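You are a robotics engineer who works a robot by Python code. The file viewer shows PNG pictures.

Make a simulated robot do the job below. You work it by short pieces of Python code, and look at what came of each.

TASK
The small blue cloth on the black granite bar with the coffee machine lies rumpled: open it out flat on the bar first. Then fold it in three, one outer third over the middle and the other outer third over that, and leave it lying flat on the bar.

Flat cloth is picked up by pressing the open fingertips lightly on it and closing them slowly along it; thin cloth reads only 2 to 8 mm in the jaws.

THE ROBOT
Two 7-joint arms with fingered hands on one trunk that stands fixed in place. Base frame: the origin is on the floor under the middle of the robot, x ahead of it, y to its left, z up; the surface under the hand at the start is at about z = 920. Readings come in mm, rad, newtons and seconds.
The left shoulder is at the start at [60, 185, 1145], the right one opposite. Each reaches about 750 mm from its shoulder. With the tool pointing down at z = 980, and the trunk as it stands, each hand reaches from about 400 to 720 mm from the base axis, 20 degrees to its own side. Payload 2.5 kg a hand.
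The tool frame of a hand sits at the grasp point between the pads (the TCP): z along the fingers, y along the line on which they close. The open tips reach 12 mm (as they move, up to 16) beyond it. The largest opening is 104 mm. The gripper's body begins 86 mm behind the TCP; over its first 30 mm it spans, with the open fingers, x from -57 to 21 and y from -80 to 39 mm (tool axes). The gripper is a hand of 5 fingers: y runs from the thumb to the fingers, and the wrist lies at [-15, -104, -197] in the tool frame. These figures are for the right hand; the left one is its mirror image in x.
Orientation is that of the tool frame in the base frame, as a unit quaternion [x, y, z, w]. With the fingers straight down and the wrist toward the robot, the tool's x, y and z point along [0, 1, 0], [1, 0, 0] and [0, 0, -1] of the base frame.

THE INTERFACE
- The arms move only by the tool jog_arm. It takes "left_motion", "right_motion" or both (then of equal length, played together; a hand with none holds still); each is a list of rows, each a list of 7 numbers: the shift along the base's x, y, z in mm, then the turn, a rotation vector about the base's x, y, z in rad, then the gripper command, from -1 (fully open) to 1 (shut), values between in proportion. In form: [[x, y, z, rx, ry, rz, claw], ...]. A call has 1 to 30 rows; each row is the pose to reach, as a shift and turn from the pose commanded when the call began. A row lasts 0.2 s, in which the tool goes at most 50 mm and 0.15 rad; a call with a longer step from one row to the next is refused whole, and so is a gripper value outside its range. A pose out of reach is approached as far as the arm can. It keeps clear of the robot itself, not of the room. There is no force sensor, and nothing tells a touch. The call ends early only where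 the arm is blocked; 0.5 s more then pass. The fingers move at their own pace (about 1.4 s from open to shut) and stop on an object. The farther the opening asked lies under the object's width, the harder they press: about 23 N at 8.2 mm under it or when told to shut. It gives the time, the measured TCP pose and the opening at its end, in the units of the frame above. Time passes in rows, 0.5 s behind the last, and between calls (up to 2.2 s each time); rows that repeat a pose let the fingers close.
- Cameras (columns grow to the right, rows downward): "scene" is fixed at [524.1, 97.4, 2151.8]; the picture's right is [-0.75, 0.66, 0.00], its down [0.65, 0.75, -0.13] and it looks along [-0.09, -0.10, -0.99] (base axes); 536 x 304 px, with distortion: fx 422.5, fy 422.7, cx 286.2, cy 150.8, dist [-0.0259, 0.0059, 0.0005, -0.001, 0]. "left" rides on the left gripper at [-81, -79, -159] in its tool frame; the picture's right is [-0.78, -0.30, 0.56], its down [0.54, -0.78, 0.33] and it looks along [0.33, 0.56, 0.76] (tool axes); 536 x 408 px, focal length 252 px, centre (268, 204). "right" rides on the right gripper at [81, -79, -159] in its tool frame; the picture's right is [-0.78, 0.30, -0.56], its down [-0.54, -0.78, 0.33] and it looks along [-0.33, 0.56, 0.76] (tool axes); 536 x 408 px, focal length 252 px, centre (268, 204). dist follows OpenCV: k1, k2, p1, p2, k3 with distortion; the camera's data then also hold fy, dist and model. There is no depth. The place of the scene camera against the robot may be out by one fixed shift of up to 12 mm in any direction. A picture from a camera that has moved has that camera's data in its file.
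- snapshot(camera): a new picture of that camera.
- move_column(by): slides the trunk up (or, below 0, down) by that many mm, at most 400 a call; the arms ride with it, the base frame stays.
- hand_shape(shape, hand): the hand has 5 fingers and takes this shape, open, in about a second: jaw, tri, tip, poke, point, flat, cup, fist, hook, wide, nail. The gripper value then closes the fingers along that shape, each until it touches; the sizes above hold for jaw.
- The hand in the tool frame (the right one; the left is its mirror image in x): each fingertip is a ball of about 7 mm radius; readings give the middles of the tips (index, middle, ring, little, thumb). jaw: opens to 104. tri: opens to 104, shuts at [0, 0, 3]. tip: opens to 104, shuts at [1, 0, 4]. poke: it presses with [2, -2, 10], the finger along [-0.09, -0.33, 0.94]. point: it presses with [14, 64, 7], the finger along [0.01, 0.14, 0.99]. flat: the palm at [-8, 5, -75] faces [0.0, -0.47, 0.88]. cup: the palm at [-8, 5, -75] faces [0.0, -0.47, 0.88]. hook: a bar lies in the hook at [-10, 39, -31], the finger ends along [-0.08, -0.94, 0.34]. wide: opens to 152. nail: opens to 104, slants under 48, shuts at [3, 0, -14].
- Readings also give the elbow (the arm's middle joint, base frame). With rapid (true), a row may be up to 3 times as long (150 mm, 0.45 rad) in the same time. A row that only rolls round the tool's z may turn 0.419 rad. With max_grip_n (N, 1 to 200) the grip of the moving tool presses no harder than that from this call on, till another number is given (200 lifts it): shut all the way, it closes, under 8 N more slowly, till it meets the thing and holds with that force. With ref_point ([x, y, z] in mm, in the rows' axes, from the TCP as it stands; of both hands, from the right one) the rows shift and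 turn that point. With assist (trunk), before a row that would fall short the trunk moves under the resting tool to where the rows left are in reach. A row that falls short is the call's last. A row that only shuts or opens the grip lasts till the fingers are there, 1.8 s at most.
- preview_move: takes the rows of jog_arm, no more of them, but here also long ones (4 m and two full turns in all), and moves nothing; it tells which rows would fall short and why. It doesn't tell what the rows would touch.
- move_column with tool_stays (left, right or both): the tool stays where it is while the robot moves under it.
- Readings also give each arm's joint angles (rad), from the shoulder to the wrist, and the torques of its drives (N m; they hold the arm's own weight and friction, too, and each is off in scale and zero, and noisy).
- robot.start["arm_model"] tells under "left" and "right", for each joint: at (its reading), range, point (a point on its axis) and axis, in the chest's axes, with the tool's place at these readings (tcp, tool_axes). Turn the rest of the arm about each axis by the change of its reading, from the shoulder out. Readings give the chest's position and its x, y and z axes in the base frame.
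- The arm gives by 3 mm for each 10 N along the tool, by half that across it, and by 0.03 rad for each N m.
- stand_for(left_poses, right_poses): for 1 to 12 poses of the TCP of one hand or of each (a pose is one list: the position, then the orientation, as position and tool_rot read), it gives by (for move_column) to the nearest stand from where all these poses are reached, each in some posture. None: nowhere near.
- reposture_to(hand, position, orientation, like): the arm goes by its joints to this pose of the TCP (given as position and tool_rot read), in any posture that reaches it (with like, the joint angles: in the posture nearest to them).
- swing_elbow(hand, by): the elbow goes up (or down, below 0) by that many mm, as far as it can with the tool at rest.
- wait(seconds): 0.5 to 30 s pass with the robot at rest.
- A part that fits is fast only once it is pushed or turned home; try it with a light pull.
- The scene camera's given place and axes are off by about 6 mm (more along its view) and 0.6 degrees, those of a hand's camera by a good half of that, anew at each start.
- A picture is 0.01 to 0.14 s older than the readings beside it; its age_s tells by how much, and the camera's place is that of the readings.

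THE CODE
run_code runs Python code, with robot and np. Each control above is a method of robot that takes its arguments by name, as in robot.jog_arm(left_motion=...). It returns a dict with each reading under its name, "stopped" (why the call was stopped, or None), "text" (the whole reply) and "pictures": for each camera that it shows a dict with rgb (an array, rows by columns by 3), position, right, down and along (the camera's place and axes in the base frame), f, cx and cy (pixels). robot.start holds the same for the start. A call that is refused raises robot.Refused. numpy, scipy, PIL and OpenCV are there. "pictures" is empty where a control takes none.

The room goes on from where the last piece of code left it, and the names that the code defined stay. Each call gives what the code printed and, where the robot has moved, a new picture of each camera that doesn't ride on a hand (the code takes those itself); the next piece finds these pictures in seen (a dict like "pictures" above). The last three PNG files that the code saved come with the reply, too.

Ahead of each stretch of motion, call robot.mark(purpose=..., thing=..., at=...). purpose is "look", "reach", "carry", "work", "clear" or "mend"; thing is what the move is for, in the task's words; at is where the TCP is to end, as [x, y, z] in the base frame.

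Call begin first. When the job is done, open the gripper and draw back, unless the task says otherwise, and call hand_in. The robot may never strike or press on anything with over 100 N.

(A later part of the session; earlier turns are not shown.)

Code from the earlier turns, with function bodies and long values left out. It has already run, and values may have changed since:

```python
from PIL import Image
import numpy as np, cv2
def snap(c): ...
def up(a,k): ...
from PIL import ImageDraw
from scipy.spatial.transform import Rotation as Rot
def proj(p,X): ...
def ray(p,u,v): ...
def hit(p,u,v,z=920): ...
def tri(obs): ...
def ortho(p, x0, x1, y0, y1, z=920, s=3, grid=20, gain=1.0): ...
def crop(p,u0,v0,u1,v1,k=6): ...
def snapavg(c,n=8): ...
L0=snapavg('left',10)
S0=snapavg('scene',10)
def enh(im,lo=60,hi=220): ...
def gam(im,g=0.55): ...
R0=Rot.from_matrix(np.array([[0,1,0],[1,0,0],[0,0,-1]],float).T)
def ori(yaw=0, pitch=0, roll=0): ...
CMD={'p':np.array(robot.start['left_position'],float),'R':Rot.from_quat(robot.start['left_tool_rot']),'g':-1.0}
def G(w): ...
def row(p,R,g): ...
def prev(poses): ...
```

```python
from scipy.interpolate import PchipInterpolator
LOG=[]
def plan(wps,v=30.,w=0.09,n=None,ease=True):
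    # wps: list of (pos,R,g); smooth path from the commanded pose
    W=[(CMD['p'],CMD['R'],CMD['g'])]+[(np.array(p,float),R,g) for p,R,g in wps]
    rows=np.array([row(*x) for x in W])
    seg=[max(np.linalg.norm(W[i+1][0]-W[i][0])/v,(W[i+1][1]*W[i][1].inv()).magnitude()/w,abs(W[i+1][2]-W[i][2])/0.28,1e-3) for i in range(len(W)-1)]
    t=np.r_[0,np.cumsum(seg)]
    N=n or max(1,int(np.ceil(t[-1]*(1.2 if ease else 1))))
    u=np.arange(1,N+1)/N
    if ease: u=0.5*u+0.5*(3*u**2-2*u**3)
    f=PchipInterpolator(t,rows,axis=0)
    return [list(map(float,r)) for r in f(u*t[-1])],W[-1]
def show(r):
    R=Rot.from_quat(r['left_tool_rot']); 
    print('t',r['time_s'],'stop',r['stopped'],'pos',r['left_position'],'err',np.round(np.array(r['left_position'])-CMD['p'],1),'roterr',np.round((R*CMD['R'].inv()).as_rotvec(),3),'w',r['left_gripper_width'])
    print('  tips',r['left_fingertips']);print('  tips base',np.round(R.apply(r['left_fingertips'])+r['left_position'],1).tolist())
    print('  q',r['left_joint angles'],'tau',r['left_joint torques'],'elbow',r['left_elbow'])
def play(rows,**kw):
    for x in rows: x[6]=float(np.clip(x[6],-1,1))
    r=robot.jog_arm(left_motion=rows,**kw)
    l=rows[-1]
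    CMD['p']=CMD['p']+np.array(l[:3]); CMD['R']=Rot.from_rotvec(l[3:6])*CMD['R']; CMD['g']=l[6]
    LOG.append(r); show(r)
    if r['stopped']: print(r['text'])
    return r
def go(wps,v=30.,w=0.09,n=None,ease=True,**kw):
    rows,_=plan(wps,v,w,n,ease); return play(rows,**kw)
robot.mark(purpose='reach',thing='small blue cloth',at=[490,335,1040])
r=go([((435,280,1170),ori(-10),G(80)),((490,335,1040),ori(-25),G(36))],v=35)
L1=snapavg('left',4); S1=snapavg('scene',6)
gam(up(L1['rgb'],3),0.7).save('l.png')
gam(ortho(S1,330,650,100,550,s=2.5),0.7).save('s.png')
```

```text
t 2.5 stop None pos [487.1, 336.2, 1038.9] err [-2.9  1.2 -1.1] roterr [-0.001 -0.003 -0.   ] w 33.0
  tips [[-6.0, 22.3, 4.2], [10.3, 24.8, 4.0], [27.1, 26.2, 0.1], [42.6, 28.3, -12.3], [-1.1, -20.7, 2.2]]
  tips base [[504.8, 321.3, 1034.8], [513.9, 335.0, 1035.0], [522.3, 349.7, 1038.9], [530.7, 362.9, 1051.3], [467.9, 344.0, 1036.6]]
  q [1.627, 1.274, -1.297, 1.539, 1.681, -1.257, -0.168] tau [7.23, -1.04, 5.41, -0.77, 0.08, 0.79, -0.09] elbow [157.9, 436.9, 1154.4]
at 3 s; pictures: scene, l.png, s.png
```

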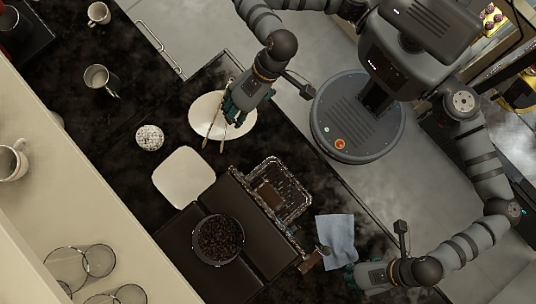

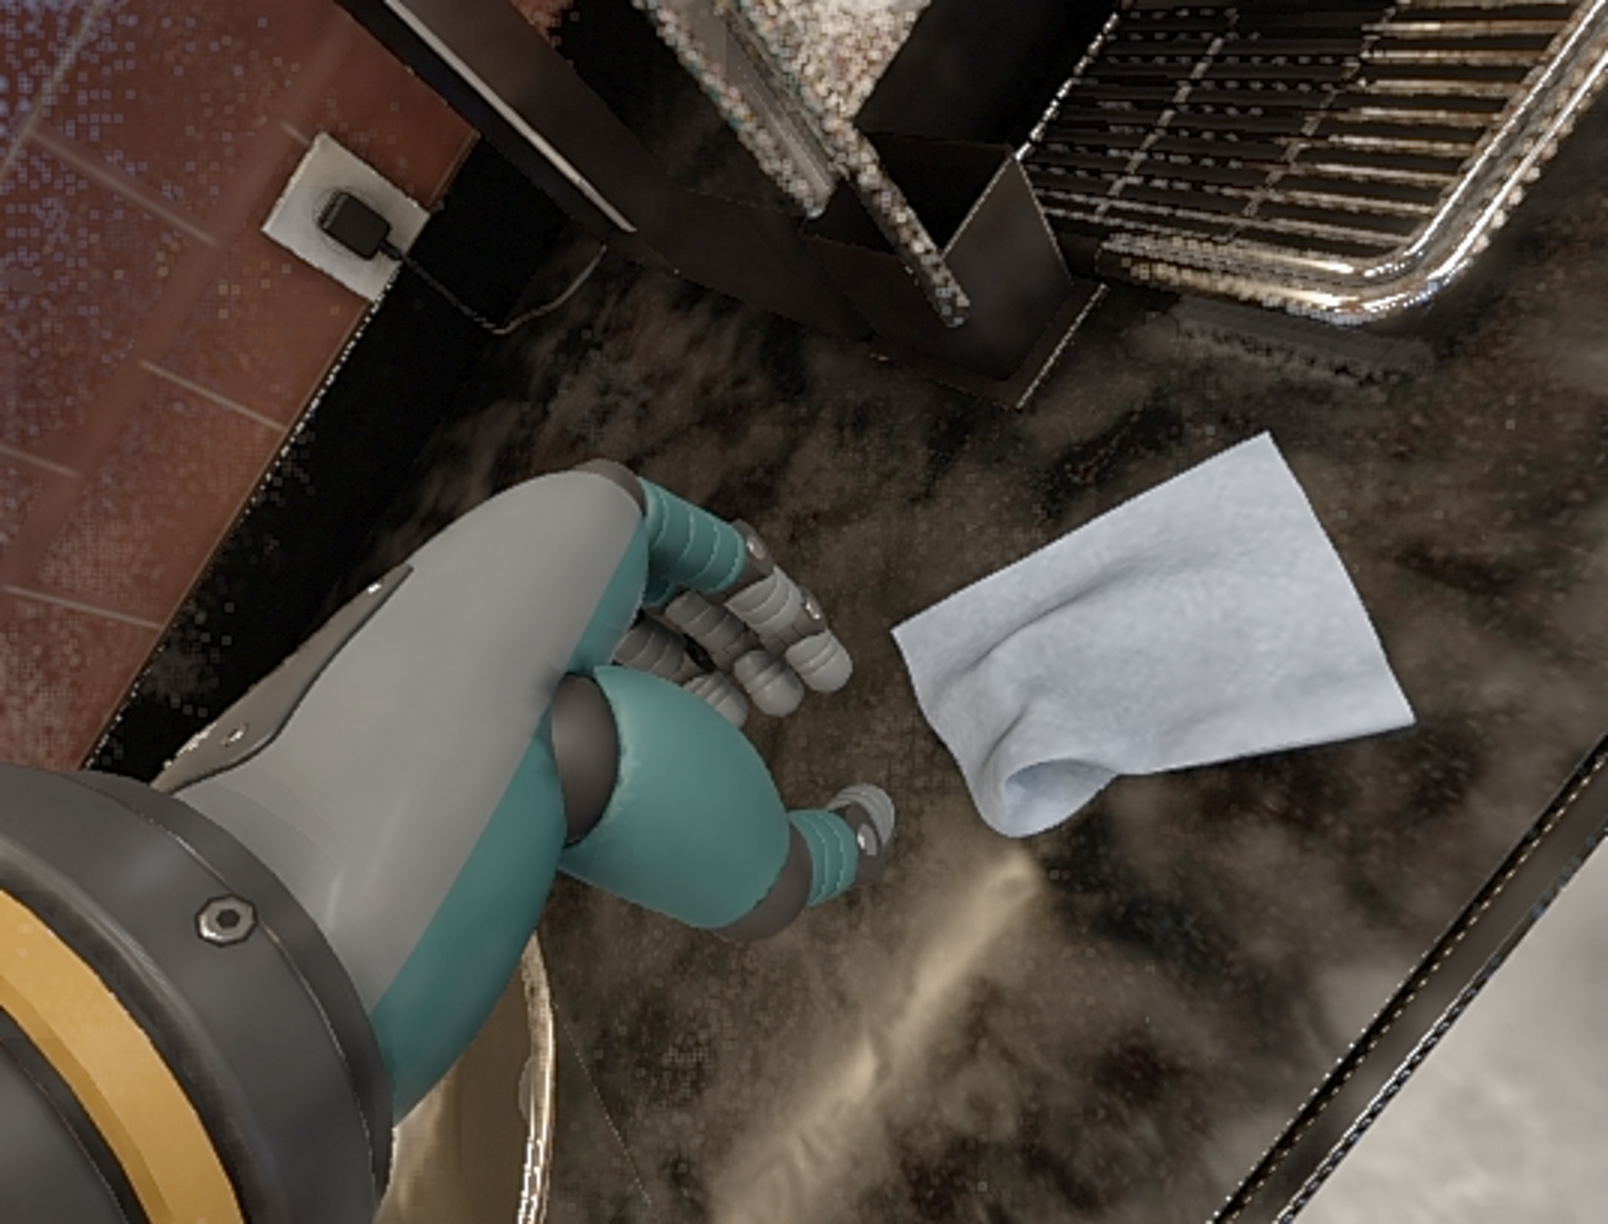

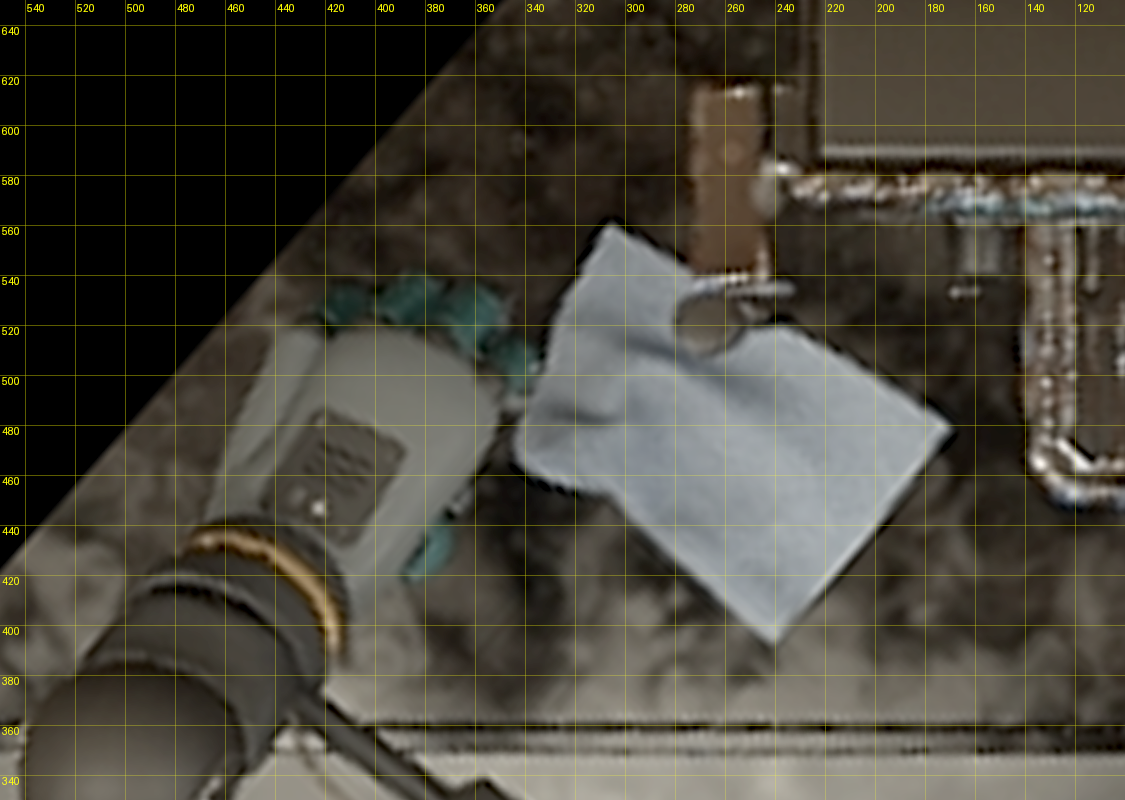

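```python
enh(crop(L1,285,135,485,290,7),30,220).save('l.png')
pts={'FL':((270+133/12-.5,230+120/12-.5),(892/3-.5,632/3-.5)),
'FR':((270+1040/12-.5,230+135/12-.5),(1268/3-.5,432/3-.5)),
'NR':((270+888/12-.5,230+895/12-.5),(1416/3-.5,722/3-.5)),
'wand':((878/3-.5,657/3-.5),(958/3-.5,315/3-.5)),
'notch':((270+372/12-.5,230+700/12-.5),(1117/3-.5,775/3-.5)),
'basecorner':((963/3-.5,628/3-.5),(1018/3-.5,408/3-.5)),
'panelcorner':((810/3-.5,520/3-.5),(815/3-.5,215/3-.5))}
for k,(a,b) in pts.items():
    X,e=tri([(L0,*a),(L1,*b)]); print(k,X.round(1),e,hit(L0,*a).round(1),hit(L1,*b).round(1))
ortho(L1,370,610,130,390,s=4).save('r.png')
```

```text
FL [575.4 303.9 916.5] [array([0.3, 0.2]), array([-0.6, -0.2])] [574.4 302.7 920. ] [572.1 303.5 920. ]
FR [493.2 164.9 917.1] [array([0.4, 0.5]), array([-1.1, -0.4])] [493.5 164.6 920. ] [490.9 166.3 920. ]
NR [406.2 234.9 922.6] [array([0.3, 0.8]), array([-1.6, -1.1])] [407.9 235.5 920. ] [405.  234.6 920. ]
wand [ 534.1  218.1 1040. ] [array([-0.1, -0.1]), array([0.3, 0.1])] [603.  259.6 920. ] [650.1 158.3 920. ]
notch [462.  297.4 924.2] [array([0.4, 0.7]), array([-1.3, -0.8])] [464.6 299.4 920. ] [461.7 297.4 920. ]
basecorner [582.2 193.5 927.3] [array([0.1, 0.1]), array([-0.3, -0.1])] [586.6 195.2 920. ] [587.2 190.7 920. ]
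panelcorner [ 610.3  209.5 1058.3] [array([5.8, 3.4]), array([-11.3,  -3.1])] [748.2 266.9 920. ] [799.7 124.  920. ]
at 3 s; pictures: l.png, r.png
```

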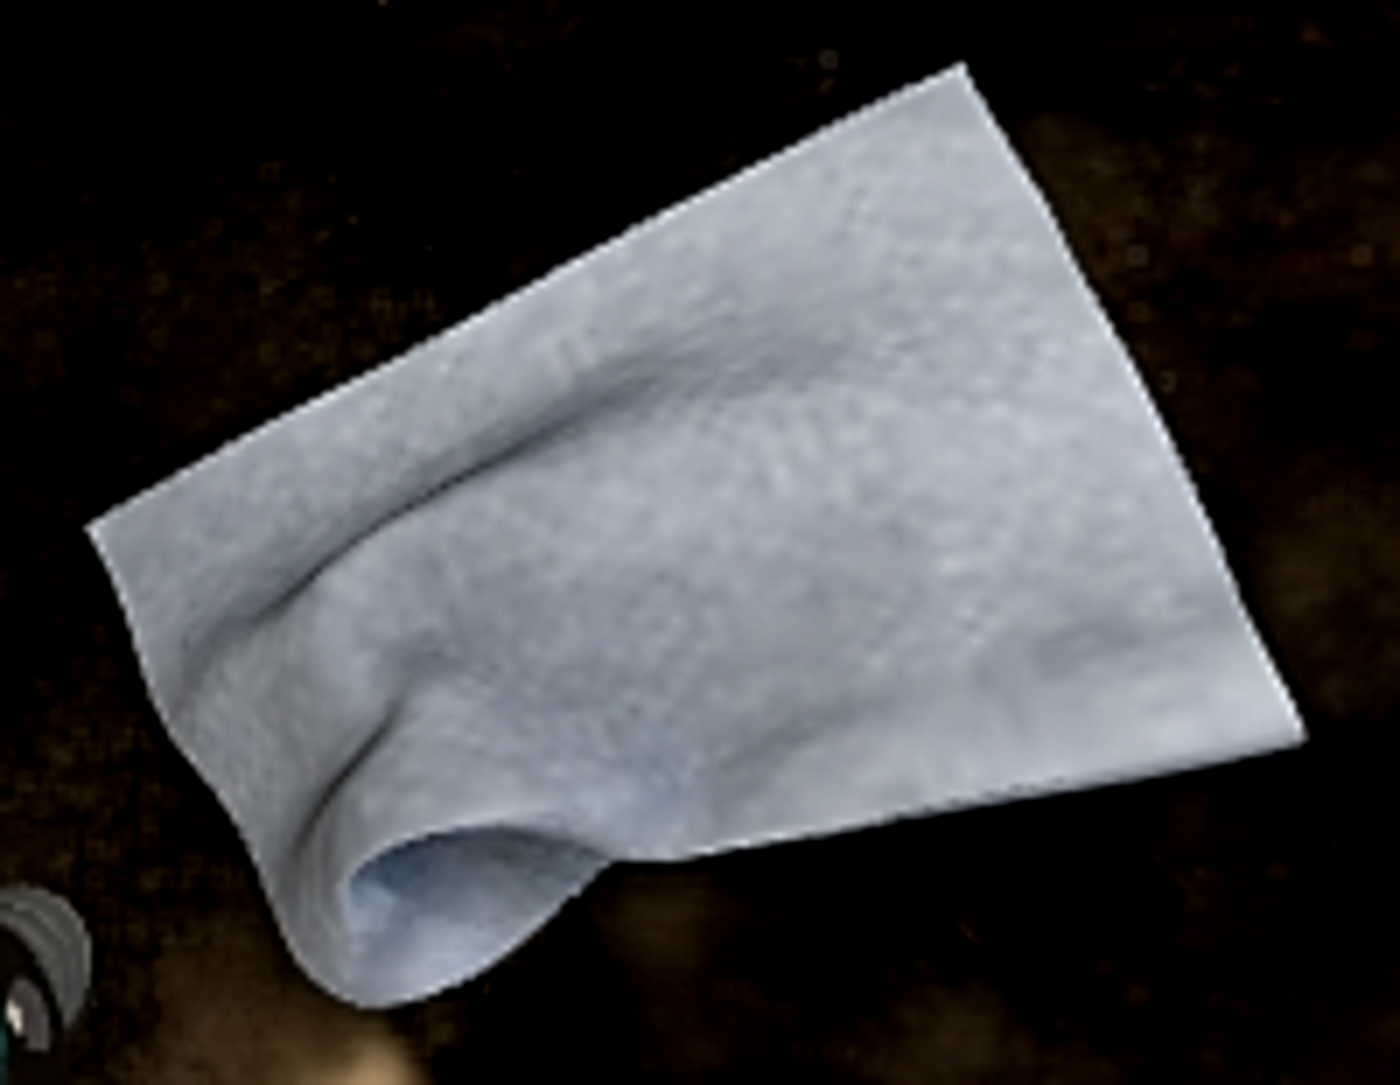

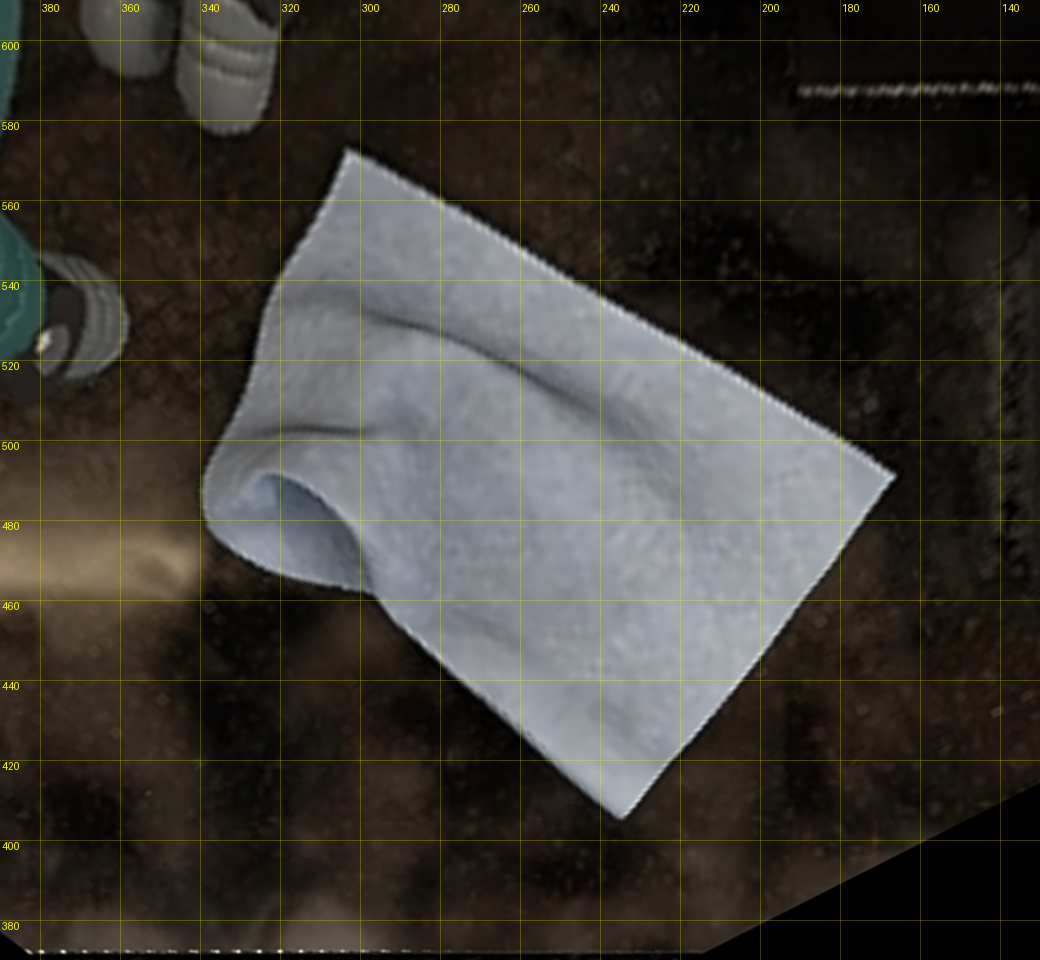

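```python
def tipsbase(r): return Rot.from_quat(r['left_tool_rot']).apply(r['left_fingertips'])+r['left_position']
def overlay(p,r,box=(200,150,340,310),k=7,extra=[]):
    im=gam(crop(p,*box,k),0.7); d=ImageDraw.Draw(im)
    for X in tipsbase(r):
        u,v=proj(p,X)[0]; rad=7*p['f']/((X-p['position'])@p['along'])*k
        u=(u+.5-box[0])*k; v=(v+.5-box[1])*k
        d.ellipse([u-rad,v-rad,u+rad,v+rad],outline=(255,0,0))
    for X in extra:
        u,v=proj(p,X)[0]; u=(u+.5-box[0])*k; v=(v+.5-box[1])*k
        d.ellipse([u-3,v-3,u+3,v+3],outline=(0,255,0))
    return im
overlay(L1,LOG[-1]).save('l.png')
overlay(L0,robot.start,(190,150,350,360),5).save('r.png')
print(LOG[-1]['text'])
```

```text
time_s: 2.5
left_position: [487.1, 336.2, 1038.9]
left_tool_rot: [0.843, 0.537, 0.001, 0.001]
left_gripper_width: 33.0
left_shape: jaw
left_fingertips: [[-6.0, 22.3, 4.2], [10.3, 24.8, 4.0], [27.1, 26.2, 0.1], [42.6, 28.3, -12.3], [-1.1, -20.7, 2.2]]
left_joint angles: [1.627, 1.274, -1.297, 1.539, 1.681, -1.257, -0.168]
left_joint torques: [7.23, -1.04, 5.41, -0.77, 0.08, 0.79, -0.09]
left_elbow: [157.9, 436.9, 1154.4]
right_position: [437.1, -131.0, 1151.1]
right_tool_rot: [0.707, 0.707, -0.001, -0.001]
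right_gripper_width: 103.7
right_shape: jaw
right_fingertips: [[6.0, 58.1, 3.7], [-11.4, 58.4, 4.4], [-28.0, 59.1, -0.4], [-43.2, 57.1, -19.0], [-0.2, -58.3, 2.1]]
right_joint angles: [1.794, 0.705, -1.019, 1.892, -1.805, 1.915, -2.086]
right_joint torques: [7.64, -1.07, 3.49, -1.24, -0.7, -0.51, -0.02]
right_elbow: [269.6, -344.9, 1201.7]
left joints allow a turn about the tool's z of: [1.222, -2.793]
trunk travel left (down, up): [-700.0, 150.0]
chest position: [3.6, -0.8, 1144.4]
chest axes: [[1.0, 0.0, -0.0035], [0.0, 1.0, -0.001], [0.0035, 0.001, 1.0]]
at 3 s; pictures: l.png, r.png
```

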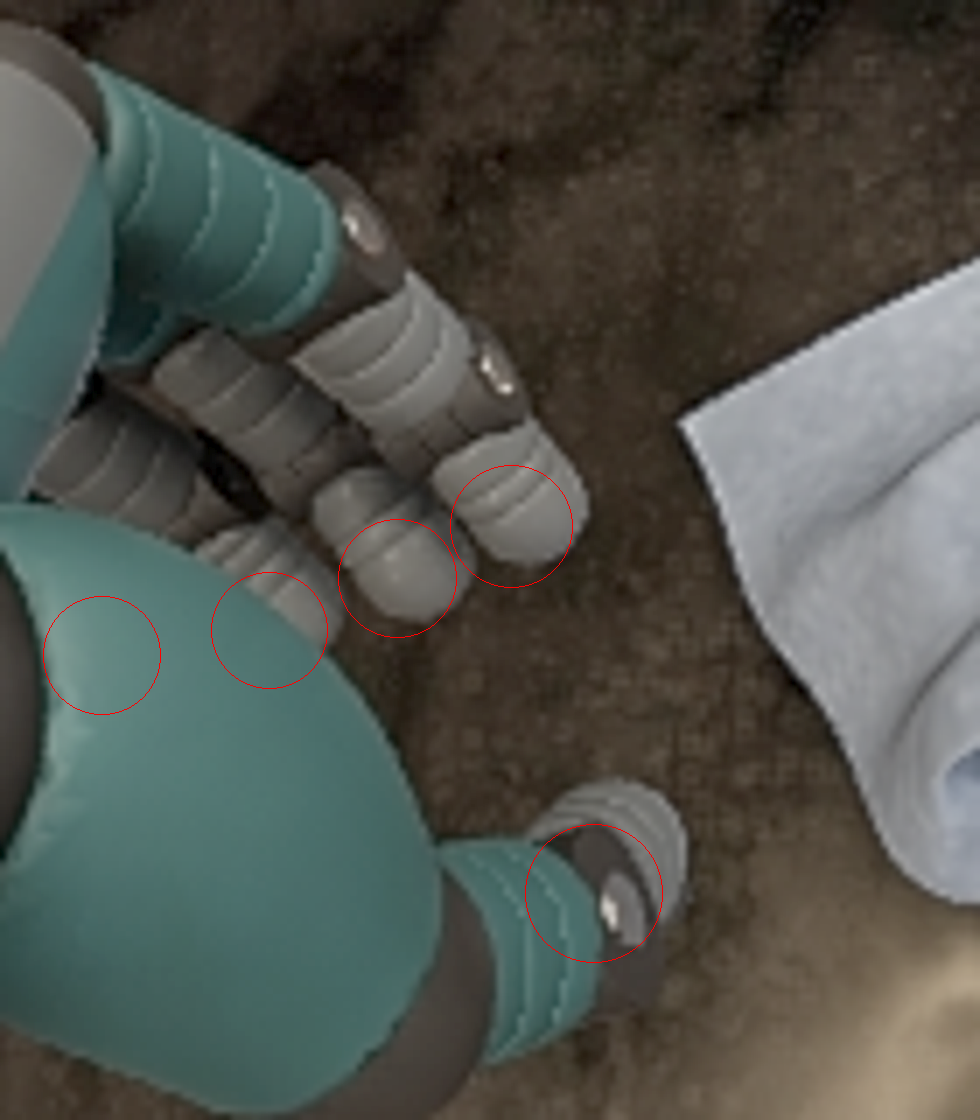

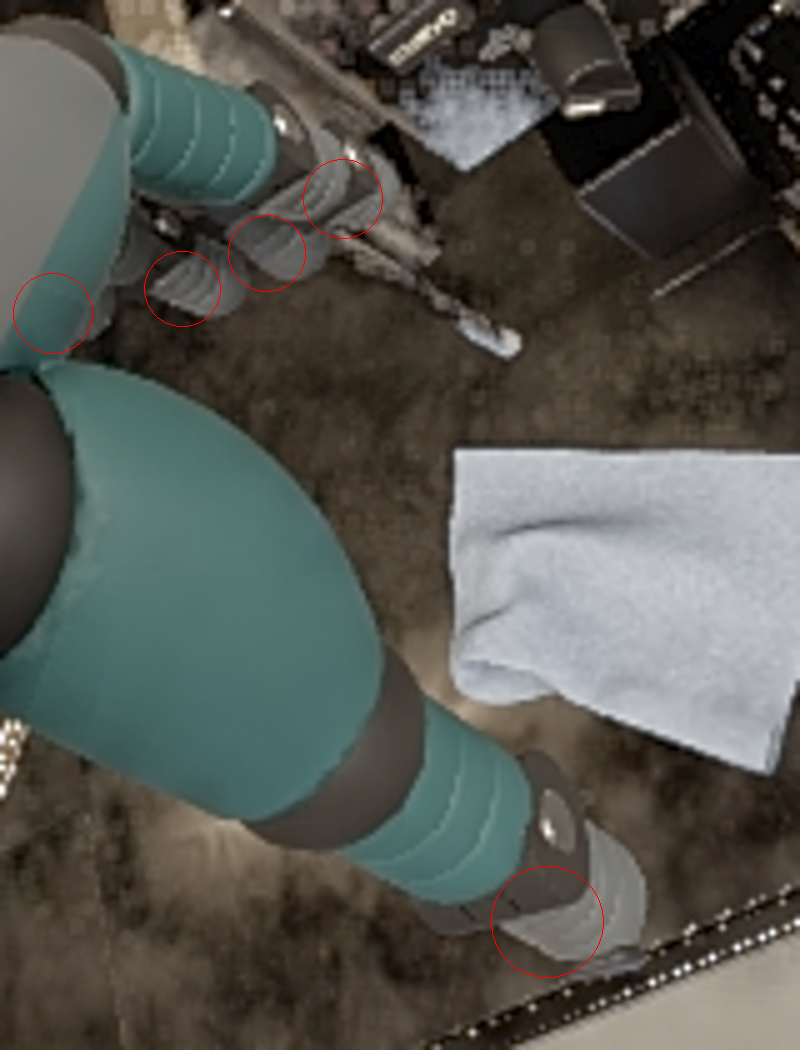

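```python
def fix(p,du=3.0,dv=-2.8):
    q=dict(p); M=np.array([p['right'],p['down'],p['along']]).T
    dR=Rot.from_rotvec([dv/p['f'],-du/p['f'],0]).as_matrix()
    M=M@dR; q['right'],q['down'],q['along']=M.T; return q
L0f,L1f=fix(L0),fix(L1)
print(proj(L1f,tipsbase(LOG[-1]))-proj(L1,tipsbase(LOG[-1])))
for k,(a,b) in pts.items():
    X,e=tri([(L0f,*a),(L1f,*b)]); print(k,X.round(1),e,hit(L0f,*a).round(1),hit(L1f,*b).round(1))
overlay(L1f,LOG[-1]).save('l.png')
```

```text
[[ 2.99663299 -2.81087908]
 [ 3.01706721 -2.84443154]
 [ 3.08119788 -2.89716831]
 [ 3.21644096 -2.95593297]
 [ 2.95867829 -2.96641326]]
FL [568.8 308.6 926.8] [array([0., 0.]), array([-0.,  0.])] [572.3 311.7 920. ] [573.4 308.9 920. ]
FR [491.9 171.8 921. ] [array([-0.1, -0.1]), array([0.3, 0.1])] [491.9 172.  920. ] [492.6 171.4 920. ]
NR [405.2 240.  927.6] [array([-0.1, -0.4]), array([0.8, 0.5])] [405.7 242.4 920. ] [406.5 238.3 920. ]
wand [ 531.   223.5 1043.7] [array([-0.3, -0.2]), array([0.7, 0.2])] [601.1 268.4 920. ] [651.7 164.8 920. ]
notch [458.7 301.3 933.5] [array([-0. , -0.1]), array([0.1, 0.1])] [462.1 307.4 920. ] [462.7 301.6 920. ]
basecorner [578.7 200.9 932.6] [array([-0.2, -0.2]), array([0.4, 0.1])] [584.9 203.5 920. ] [588.8 196.4 920. ]
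panelcorner [ 606.9  215.4 1061. ] [array([5.8, 3.4]), array([-11.5,  -3. ])] [746.5 277.2 920. ] [801.3 132.1 920. ]
at 3 s; pictures: l.png
```

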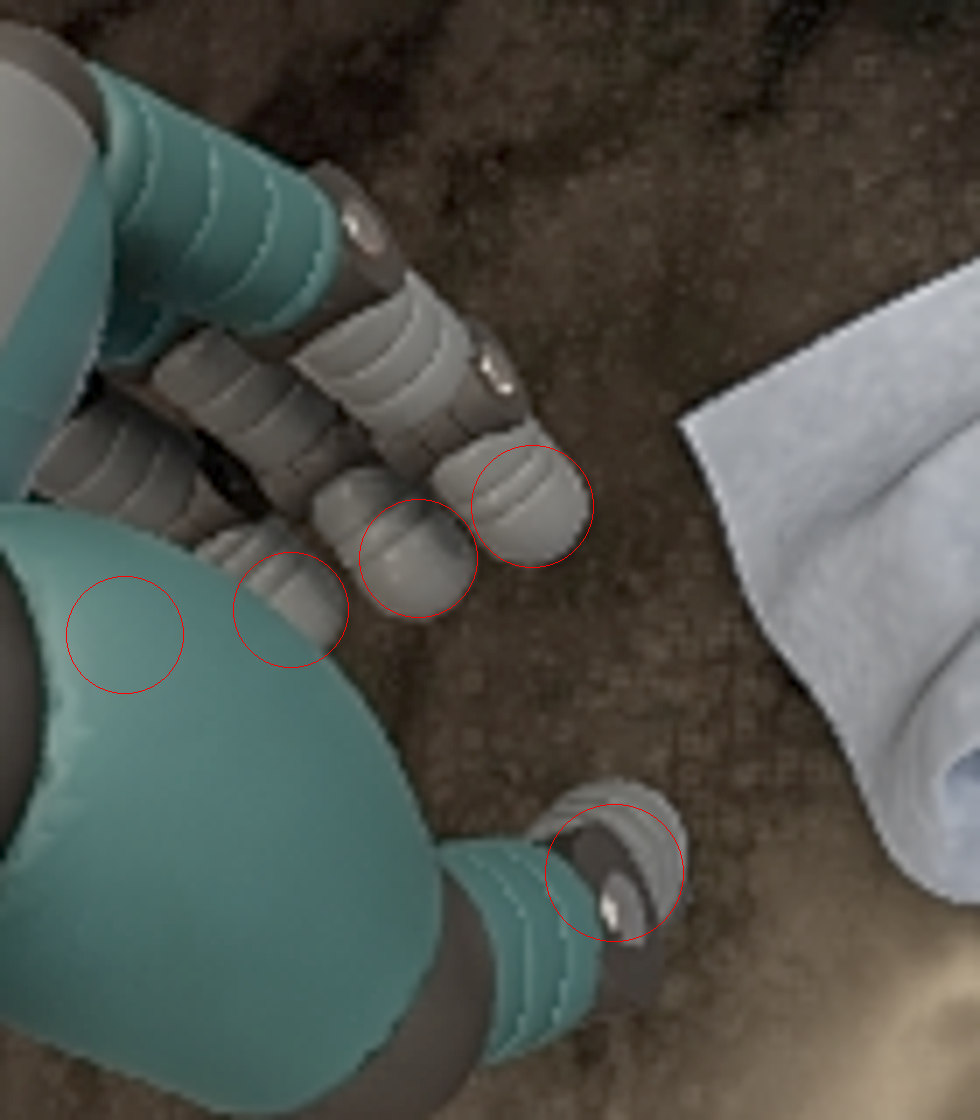

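```python
def sync(r=None):
    r=r or LOG[-1]; CMD['p']=np.array(r['left_position'],float)
def hs(n=4): return fix(snapavg('left',n))
sync()
robot.mark(purpose='reach',thing='far edge of the small blue cloth',at=[532,260,932])
Rg=ori(-30,0,-8)
r=go([((520,290,972),Rg,G(36)),((532,261,941),Rg,G(36))],v=25)
L2=hs(); S2=snapavg('scene',4)
gam(up(L2['rgb'],3),0.7).save('l.png')
gam(crop(S2,270,190,400,304,9)).save('s.png')
```

```text
t 5.0 stop None pos [531.6, 259.1, 940.5] err [-0.4 -1.9 -0.5] roterr [-0.002  0.003 -0.002] w 35.2
  tips [[-5.3, 25.3, 4.1], [11.1, 24.4, 4.0], [27.1, 26.2, 0.1], [42.6, 28.3, -12.3], [-0.8, -26.1, 3.1]]
  tips base [[550.6, 241.4, 937.2], [557.9, 255.9, 934.9], [567.7, 269.2, 936.5], [578.1, 282.9, 946.6], [508.4, 271.1, 937.6]]
  q [1.391, 1.045, -1.332, 1.381, 1.74, -1.026, -0.227] tau [9.89, 1.42, 5.57, 0.26, 0.22, 0.63, 0.01] elbow [211.0, 407.7, 1124.6]
at 5 s; pictures: scene, l.png, s.png
```

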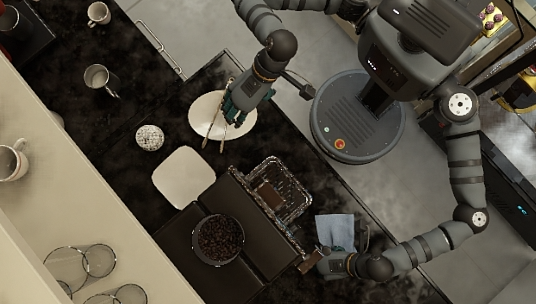

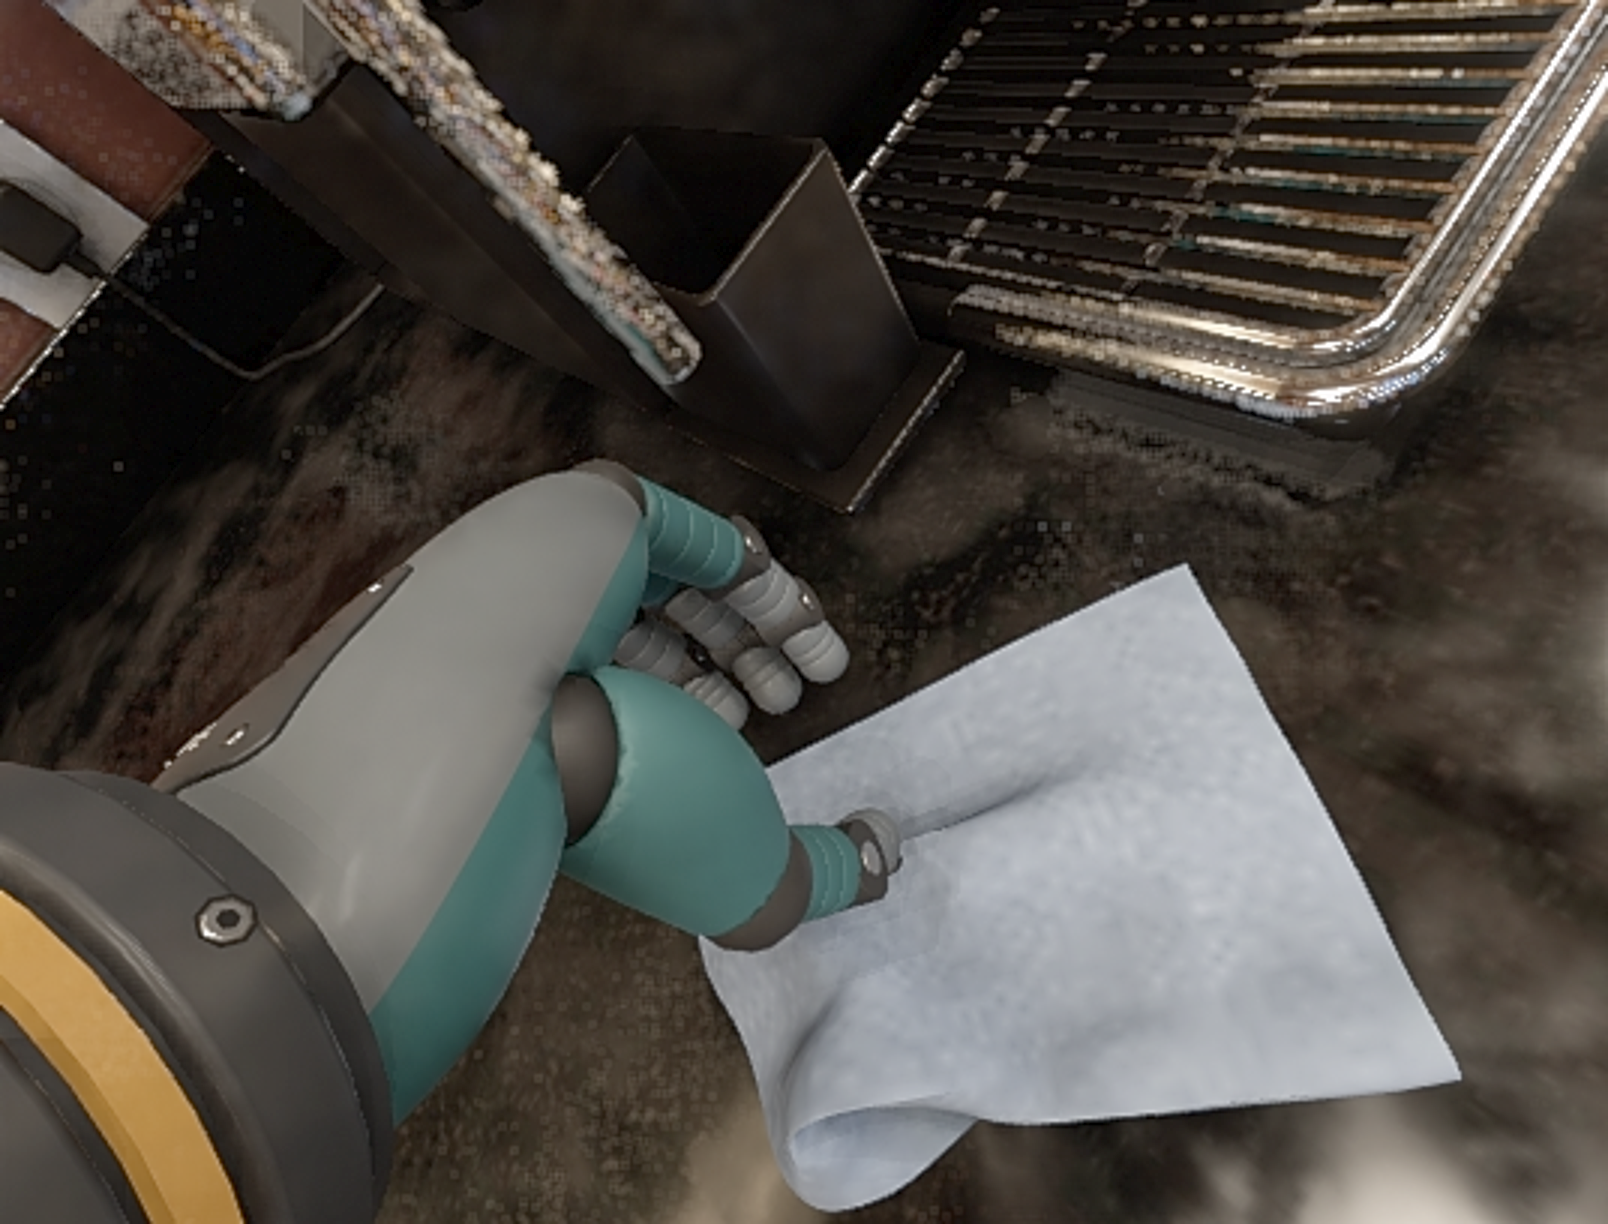

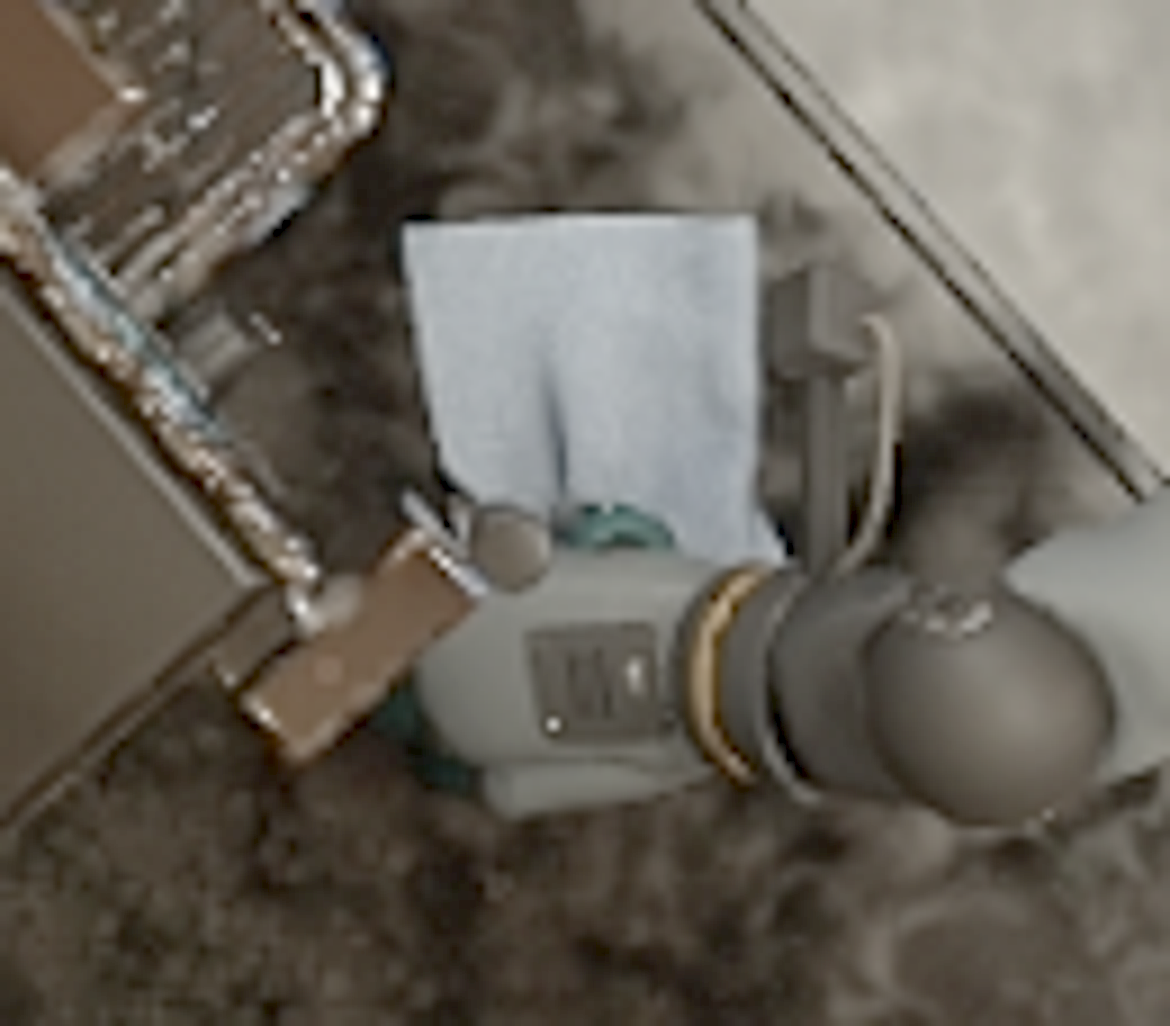

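```python
p2={'FR':(1187/3-.5,564/3-.5),'NR':(1462/3-.5,1078/3-.5),'notch':(975/3-.5,1122/3-.5),'basecorner':(850/3-.5,512/3-.5),'wand':(685/3-.5,372/3-.5)}
for k,c in p2.items():
    a,b=pts[k]; X,e=tri([(L0f,*a),(L1f,*b),(L2,*c)]); print(k,X.round(1),e,hit(L2,*c).round(1))
def ortho_t(p,r,x0,x1,y0,y1,z=922,s=4):
    im=ortho(p,x0,x1,y0,y1,z=z,s=s); d=ImageDraw.Draw(im)
    for X in tipsbase(r):
        u,v=(y1-X[1])*s,(x1-X[0])*s; d.ellipse([u-7*s,v-7*s,u+7*s,v+7*s],outline=(255,0,0))
    return im
ortho_t(L2,LOG[-1],380,610,130,390).save('l.png')
ortho_t(L1f,LOG[-1],380,610,130,390).save('r.png')
```

```text
FR [490.  171.5 924. ] [array([0.1, 0.3]), array([ 2., -1.]), array([-3.4,  0.7])] [489.4 168.4 920. ]
NR [404.7 238.8 930.3] [array([ 0.1, -0.4]), array([ 2.6, -0.9]), array([-3.5,  2.7])] [402.3 236.1 920. ]
notch [459.  300.6 931.9] [array([ 0.6, -0.3]), array([ 0.7, -0.4]), array([-2.3,  2.7])] [460.4 302.  920. ]
basecorner [577.6 200.1 932.9] [array([0.3, 0. ]), array([ 1.5, -0.2]), array([-2.6,  0.4])] [585.7 195.1 920. ]
wand [ 530.8  222.5 1042.5] [array([ 0.6, -0.2]), array([2.2, 0.2]), array([-5.8,  0.5])] [700.  173.5 920. ]
at 5 s; pictures: l.png, r.png
```

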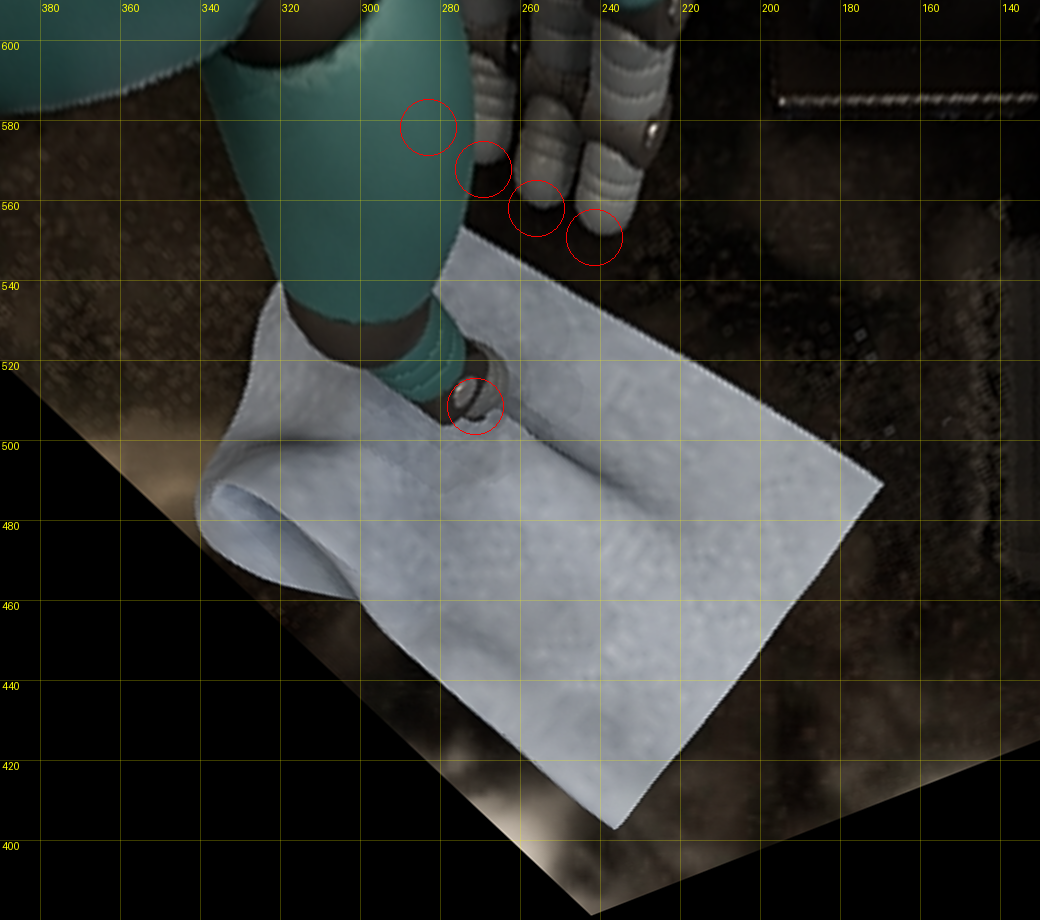

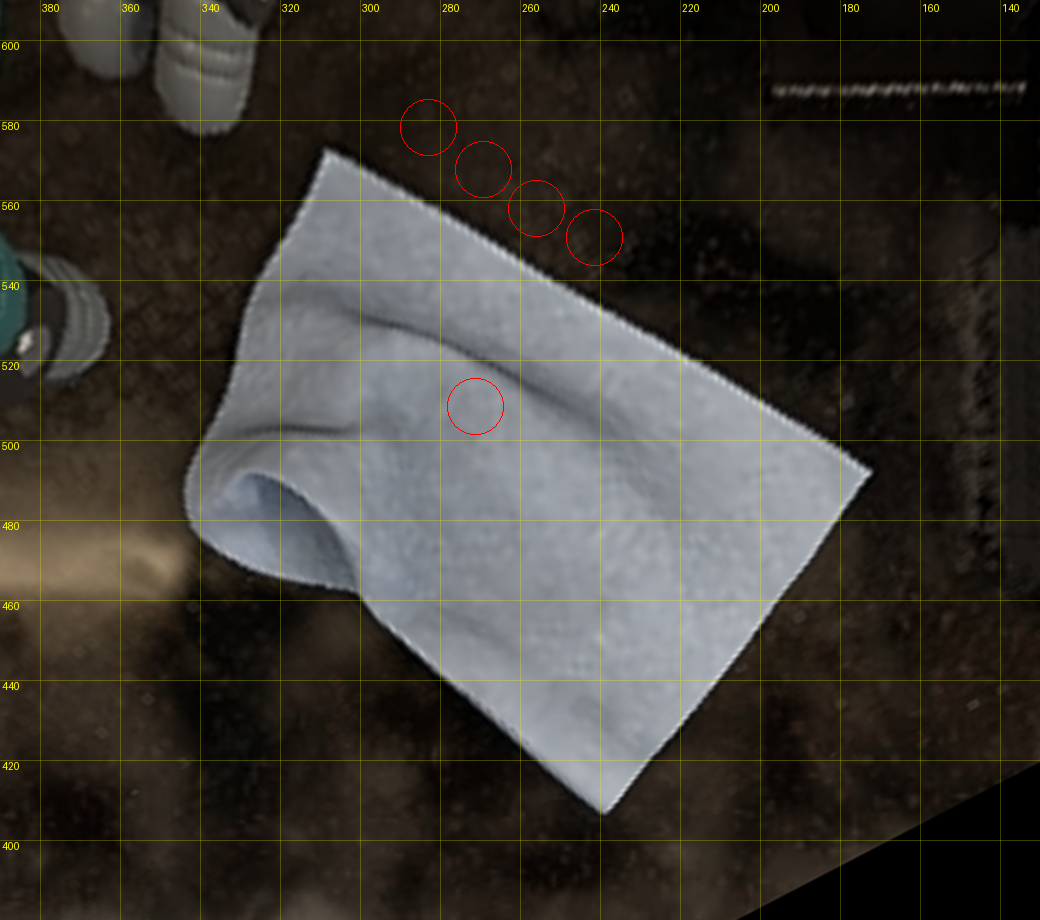

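```python
sync()
nv=np.array([0.869,-0.495,0]); uv_=np.array([-0.495,-0.869,0])
p=CMD['p']+5*nv; p[2]=932.5
r=go([(p,Rg,G(36))],v=4)
L3=hs(); overlay(L3,r,(200,170,400,330),6).save('l.png')
```

```text
t 5.9 stop None pos [537.3, 258.0, 933.0] err [1.4 1.4 0.5] roterr [-0.005  0.003 -0.001] w 35.2
  tips [[-5.3, 25.3, 4.1], [11.1, 24.4, 4.0], [27.1, 26.2, 0.1], [42.6, 28.3, -12.3], [-0.8, -26.1, 3.1]]
  tips base [[556.3, 240.3, 929.7], [563.6, 254.8, 927.4], [573.4, 268.1, 929.0], [583.8, 281.8, 939.0], [514.1, 270.0, 930.1]]
  q [1.377, 1.025, -1.332, 1.351, 1.74, -1.014, -0.243] tau [9.27, 0.7, 5.19, 0.07, 0.19, 0.74, 0.0] elbow [217.3, 407.9, 1119.5]
at 6 s; pictures: scene, l.png
```

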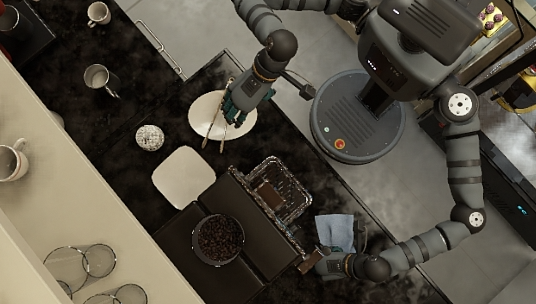

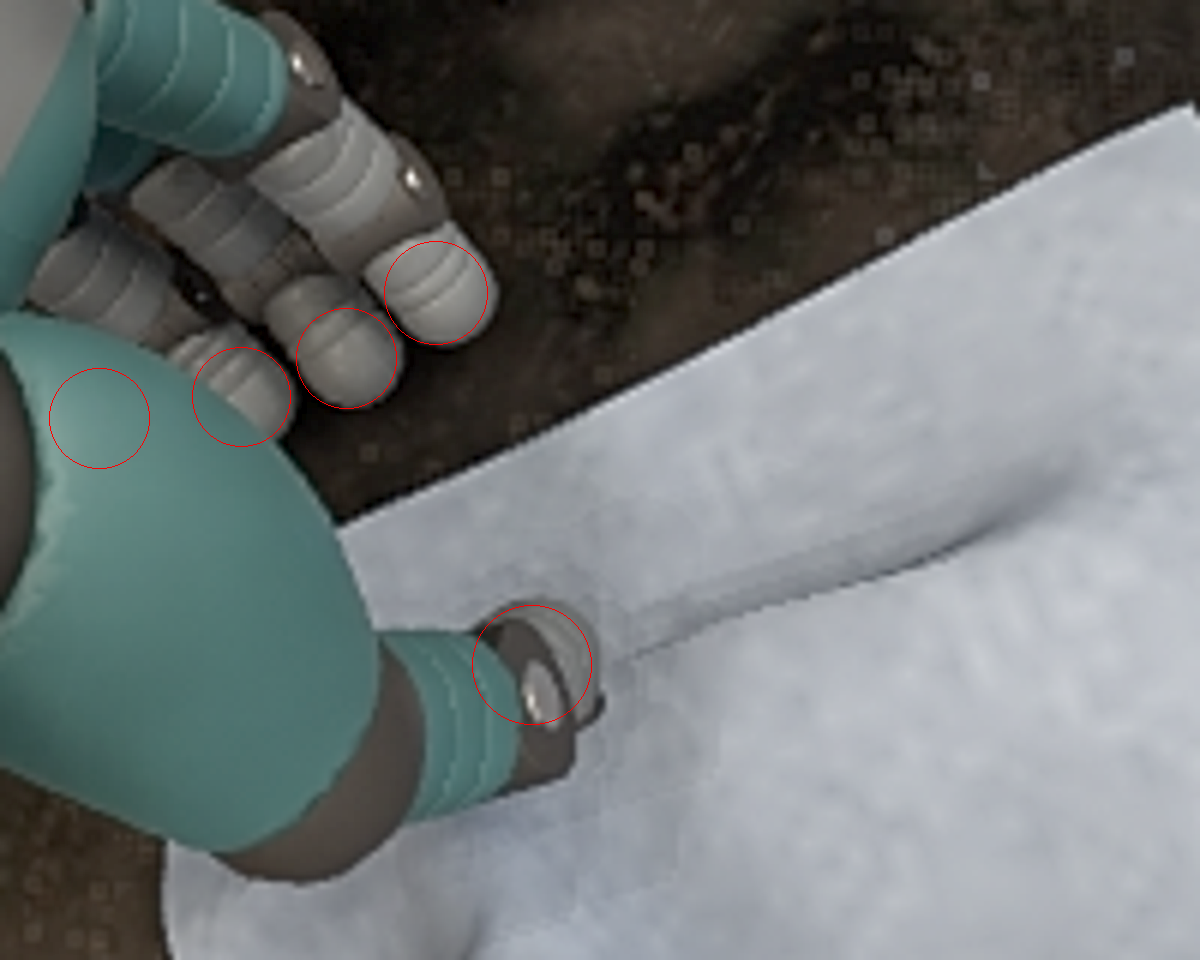

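```python
p=CMD['p']+[0,0,-2.5]
r=go([(p,Rg,G(36))],n=1)
L3=hs(); overlay(L3,r,(200,170,400,330),6).save('l.png')
```

```text
t 6.6 stop None pos [537.8, 256.3, 932.6] err [ 1.9 -0.3  2.6] roterr [-0.002 -0.002 -0.001] w 35.4
  tips [[-5.3, 25.3, 4.1], [11.4, 23.6, 4.0], [27.1, 26.2, 0.1], [42.6, 28.3, -12.3], [0.1, -27.3, 3.3]]
  tips base [[556.8, 238.6, 929.3], [563.6, 253.8, 927.1], [573.9, 266.4, 928.8], [584.3, 280.1, 938.9], [514.0, 269.7, 929.3]]
  q [1.374, 1.019, -1.332, 1.346, 1.74, -1.011, -0.246] tau [7.97, 0.9, 3.95, -0.64, -0.05, 0.51, -0.13] elbow [216.4, 405.9, 1116.6]
at 7 s; pictures: scene, l.png
```

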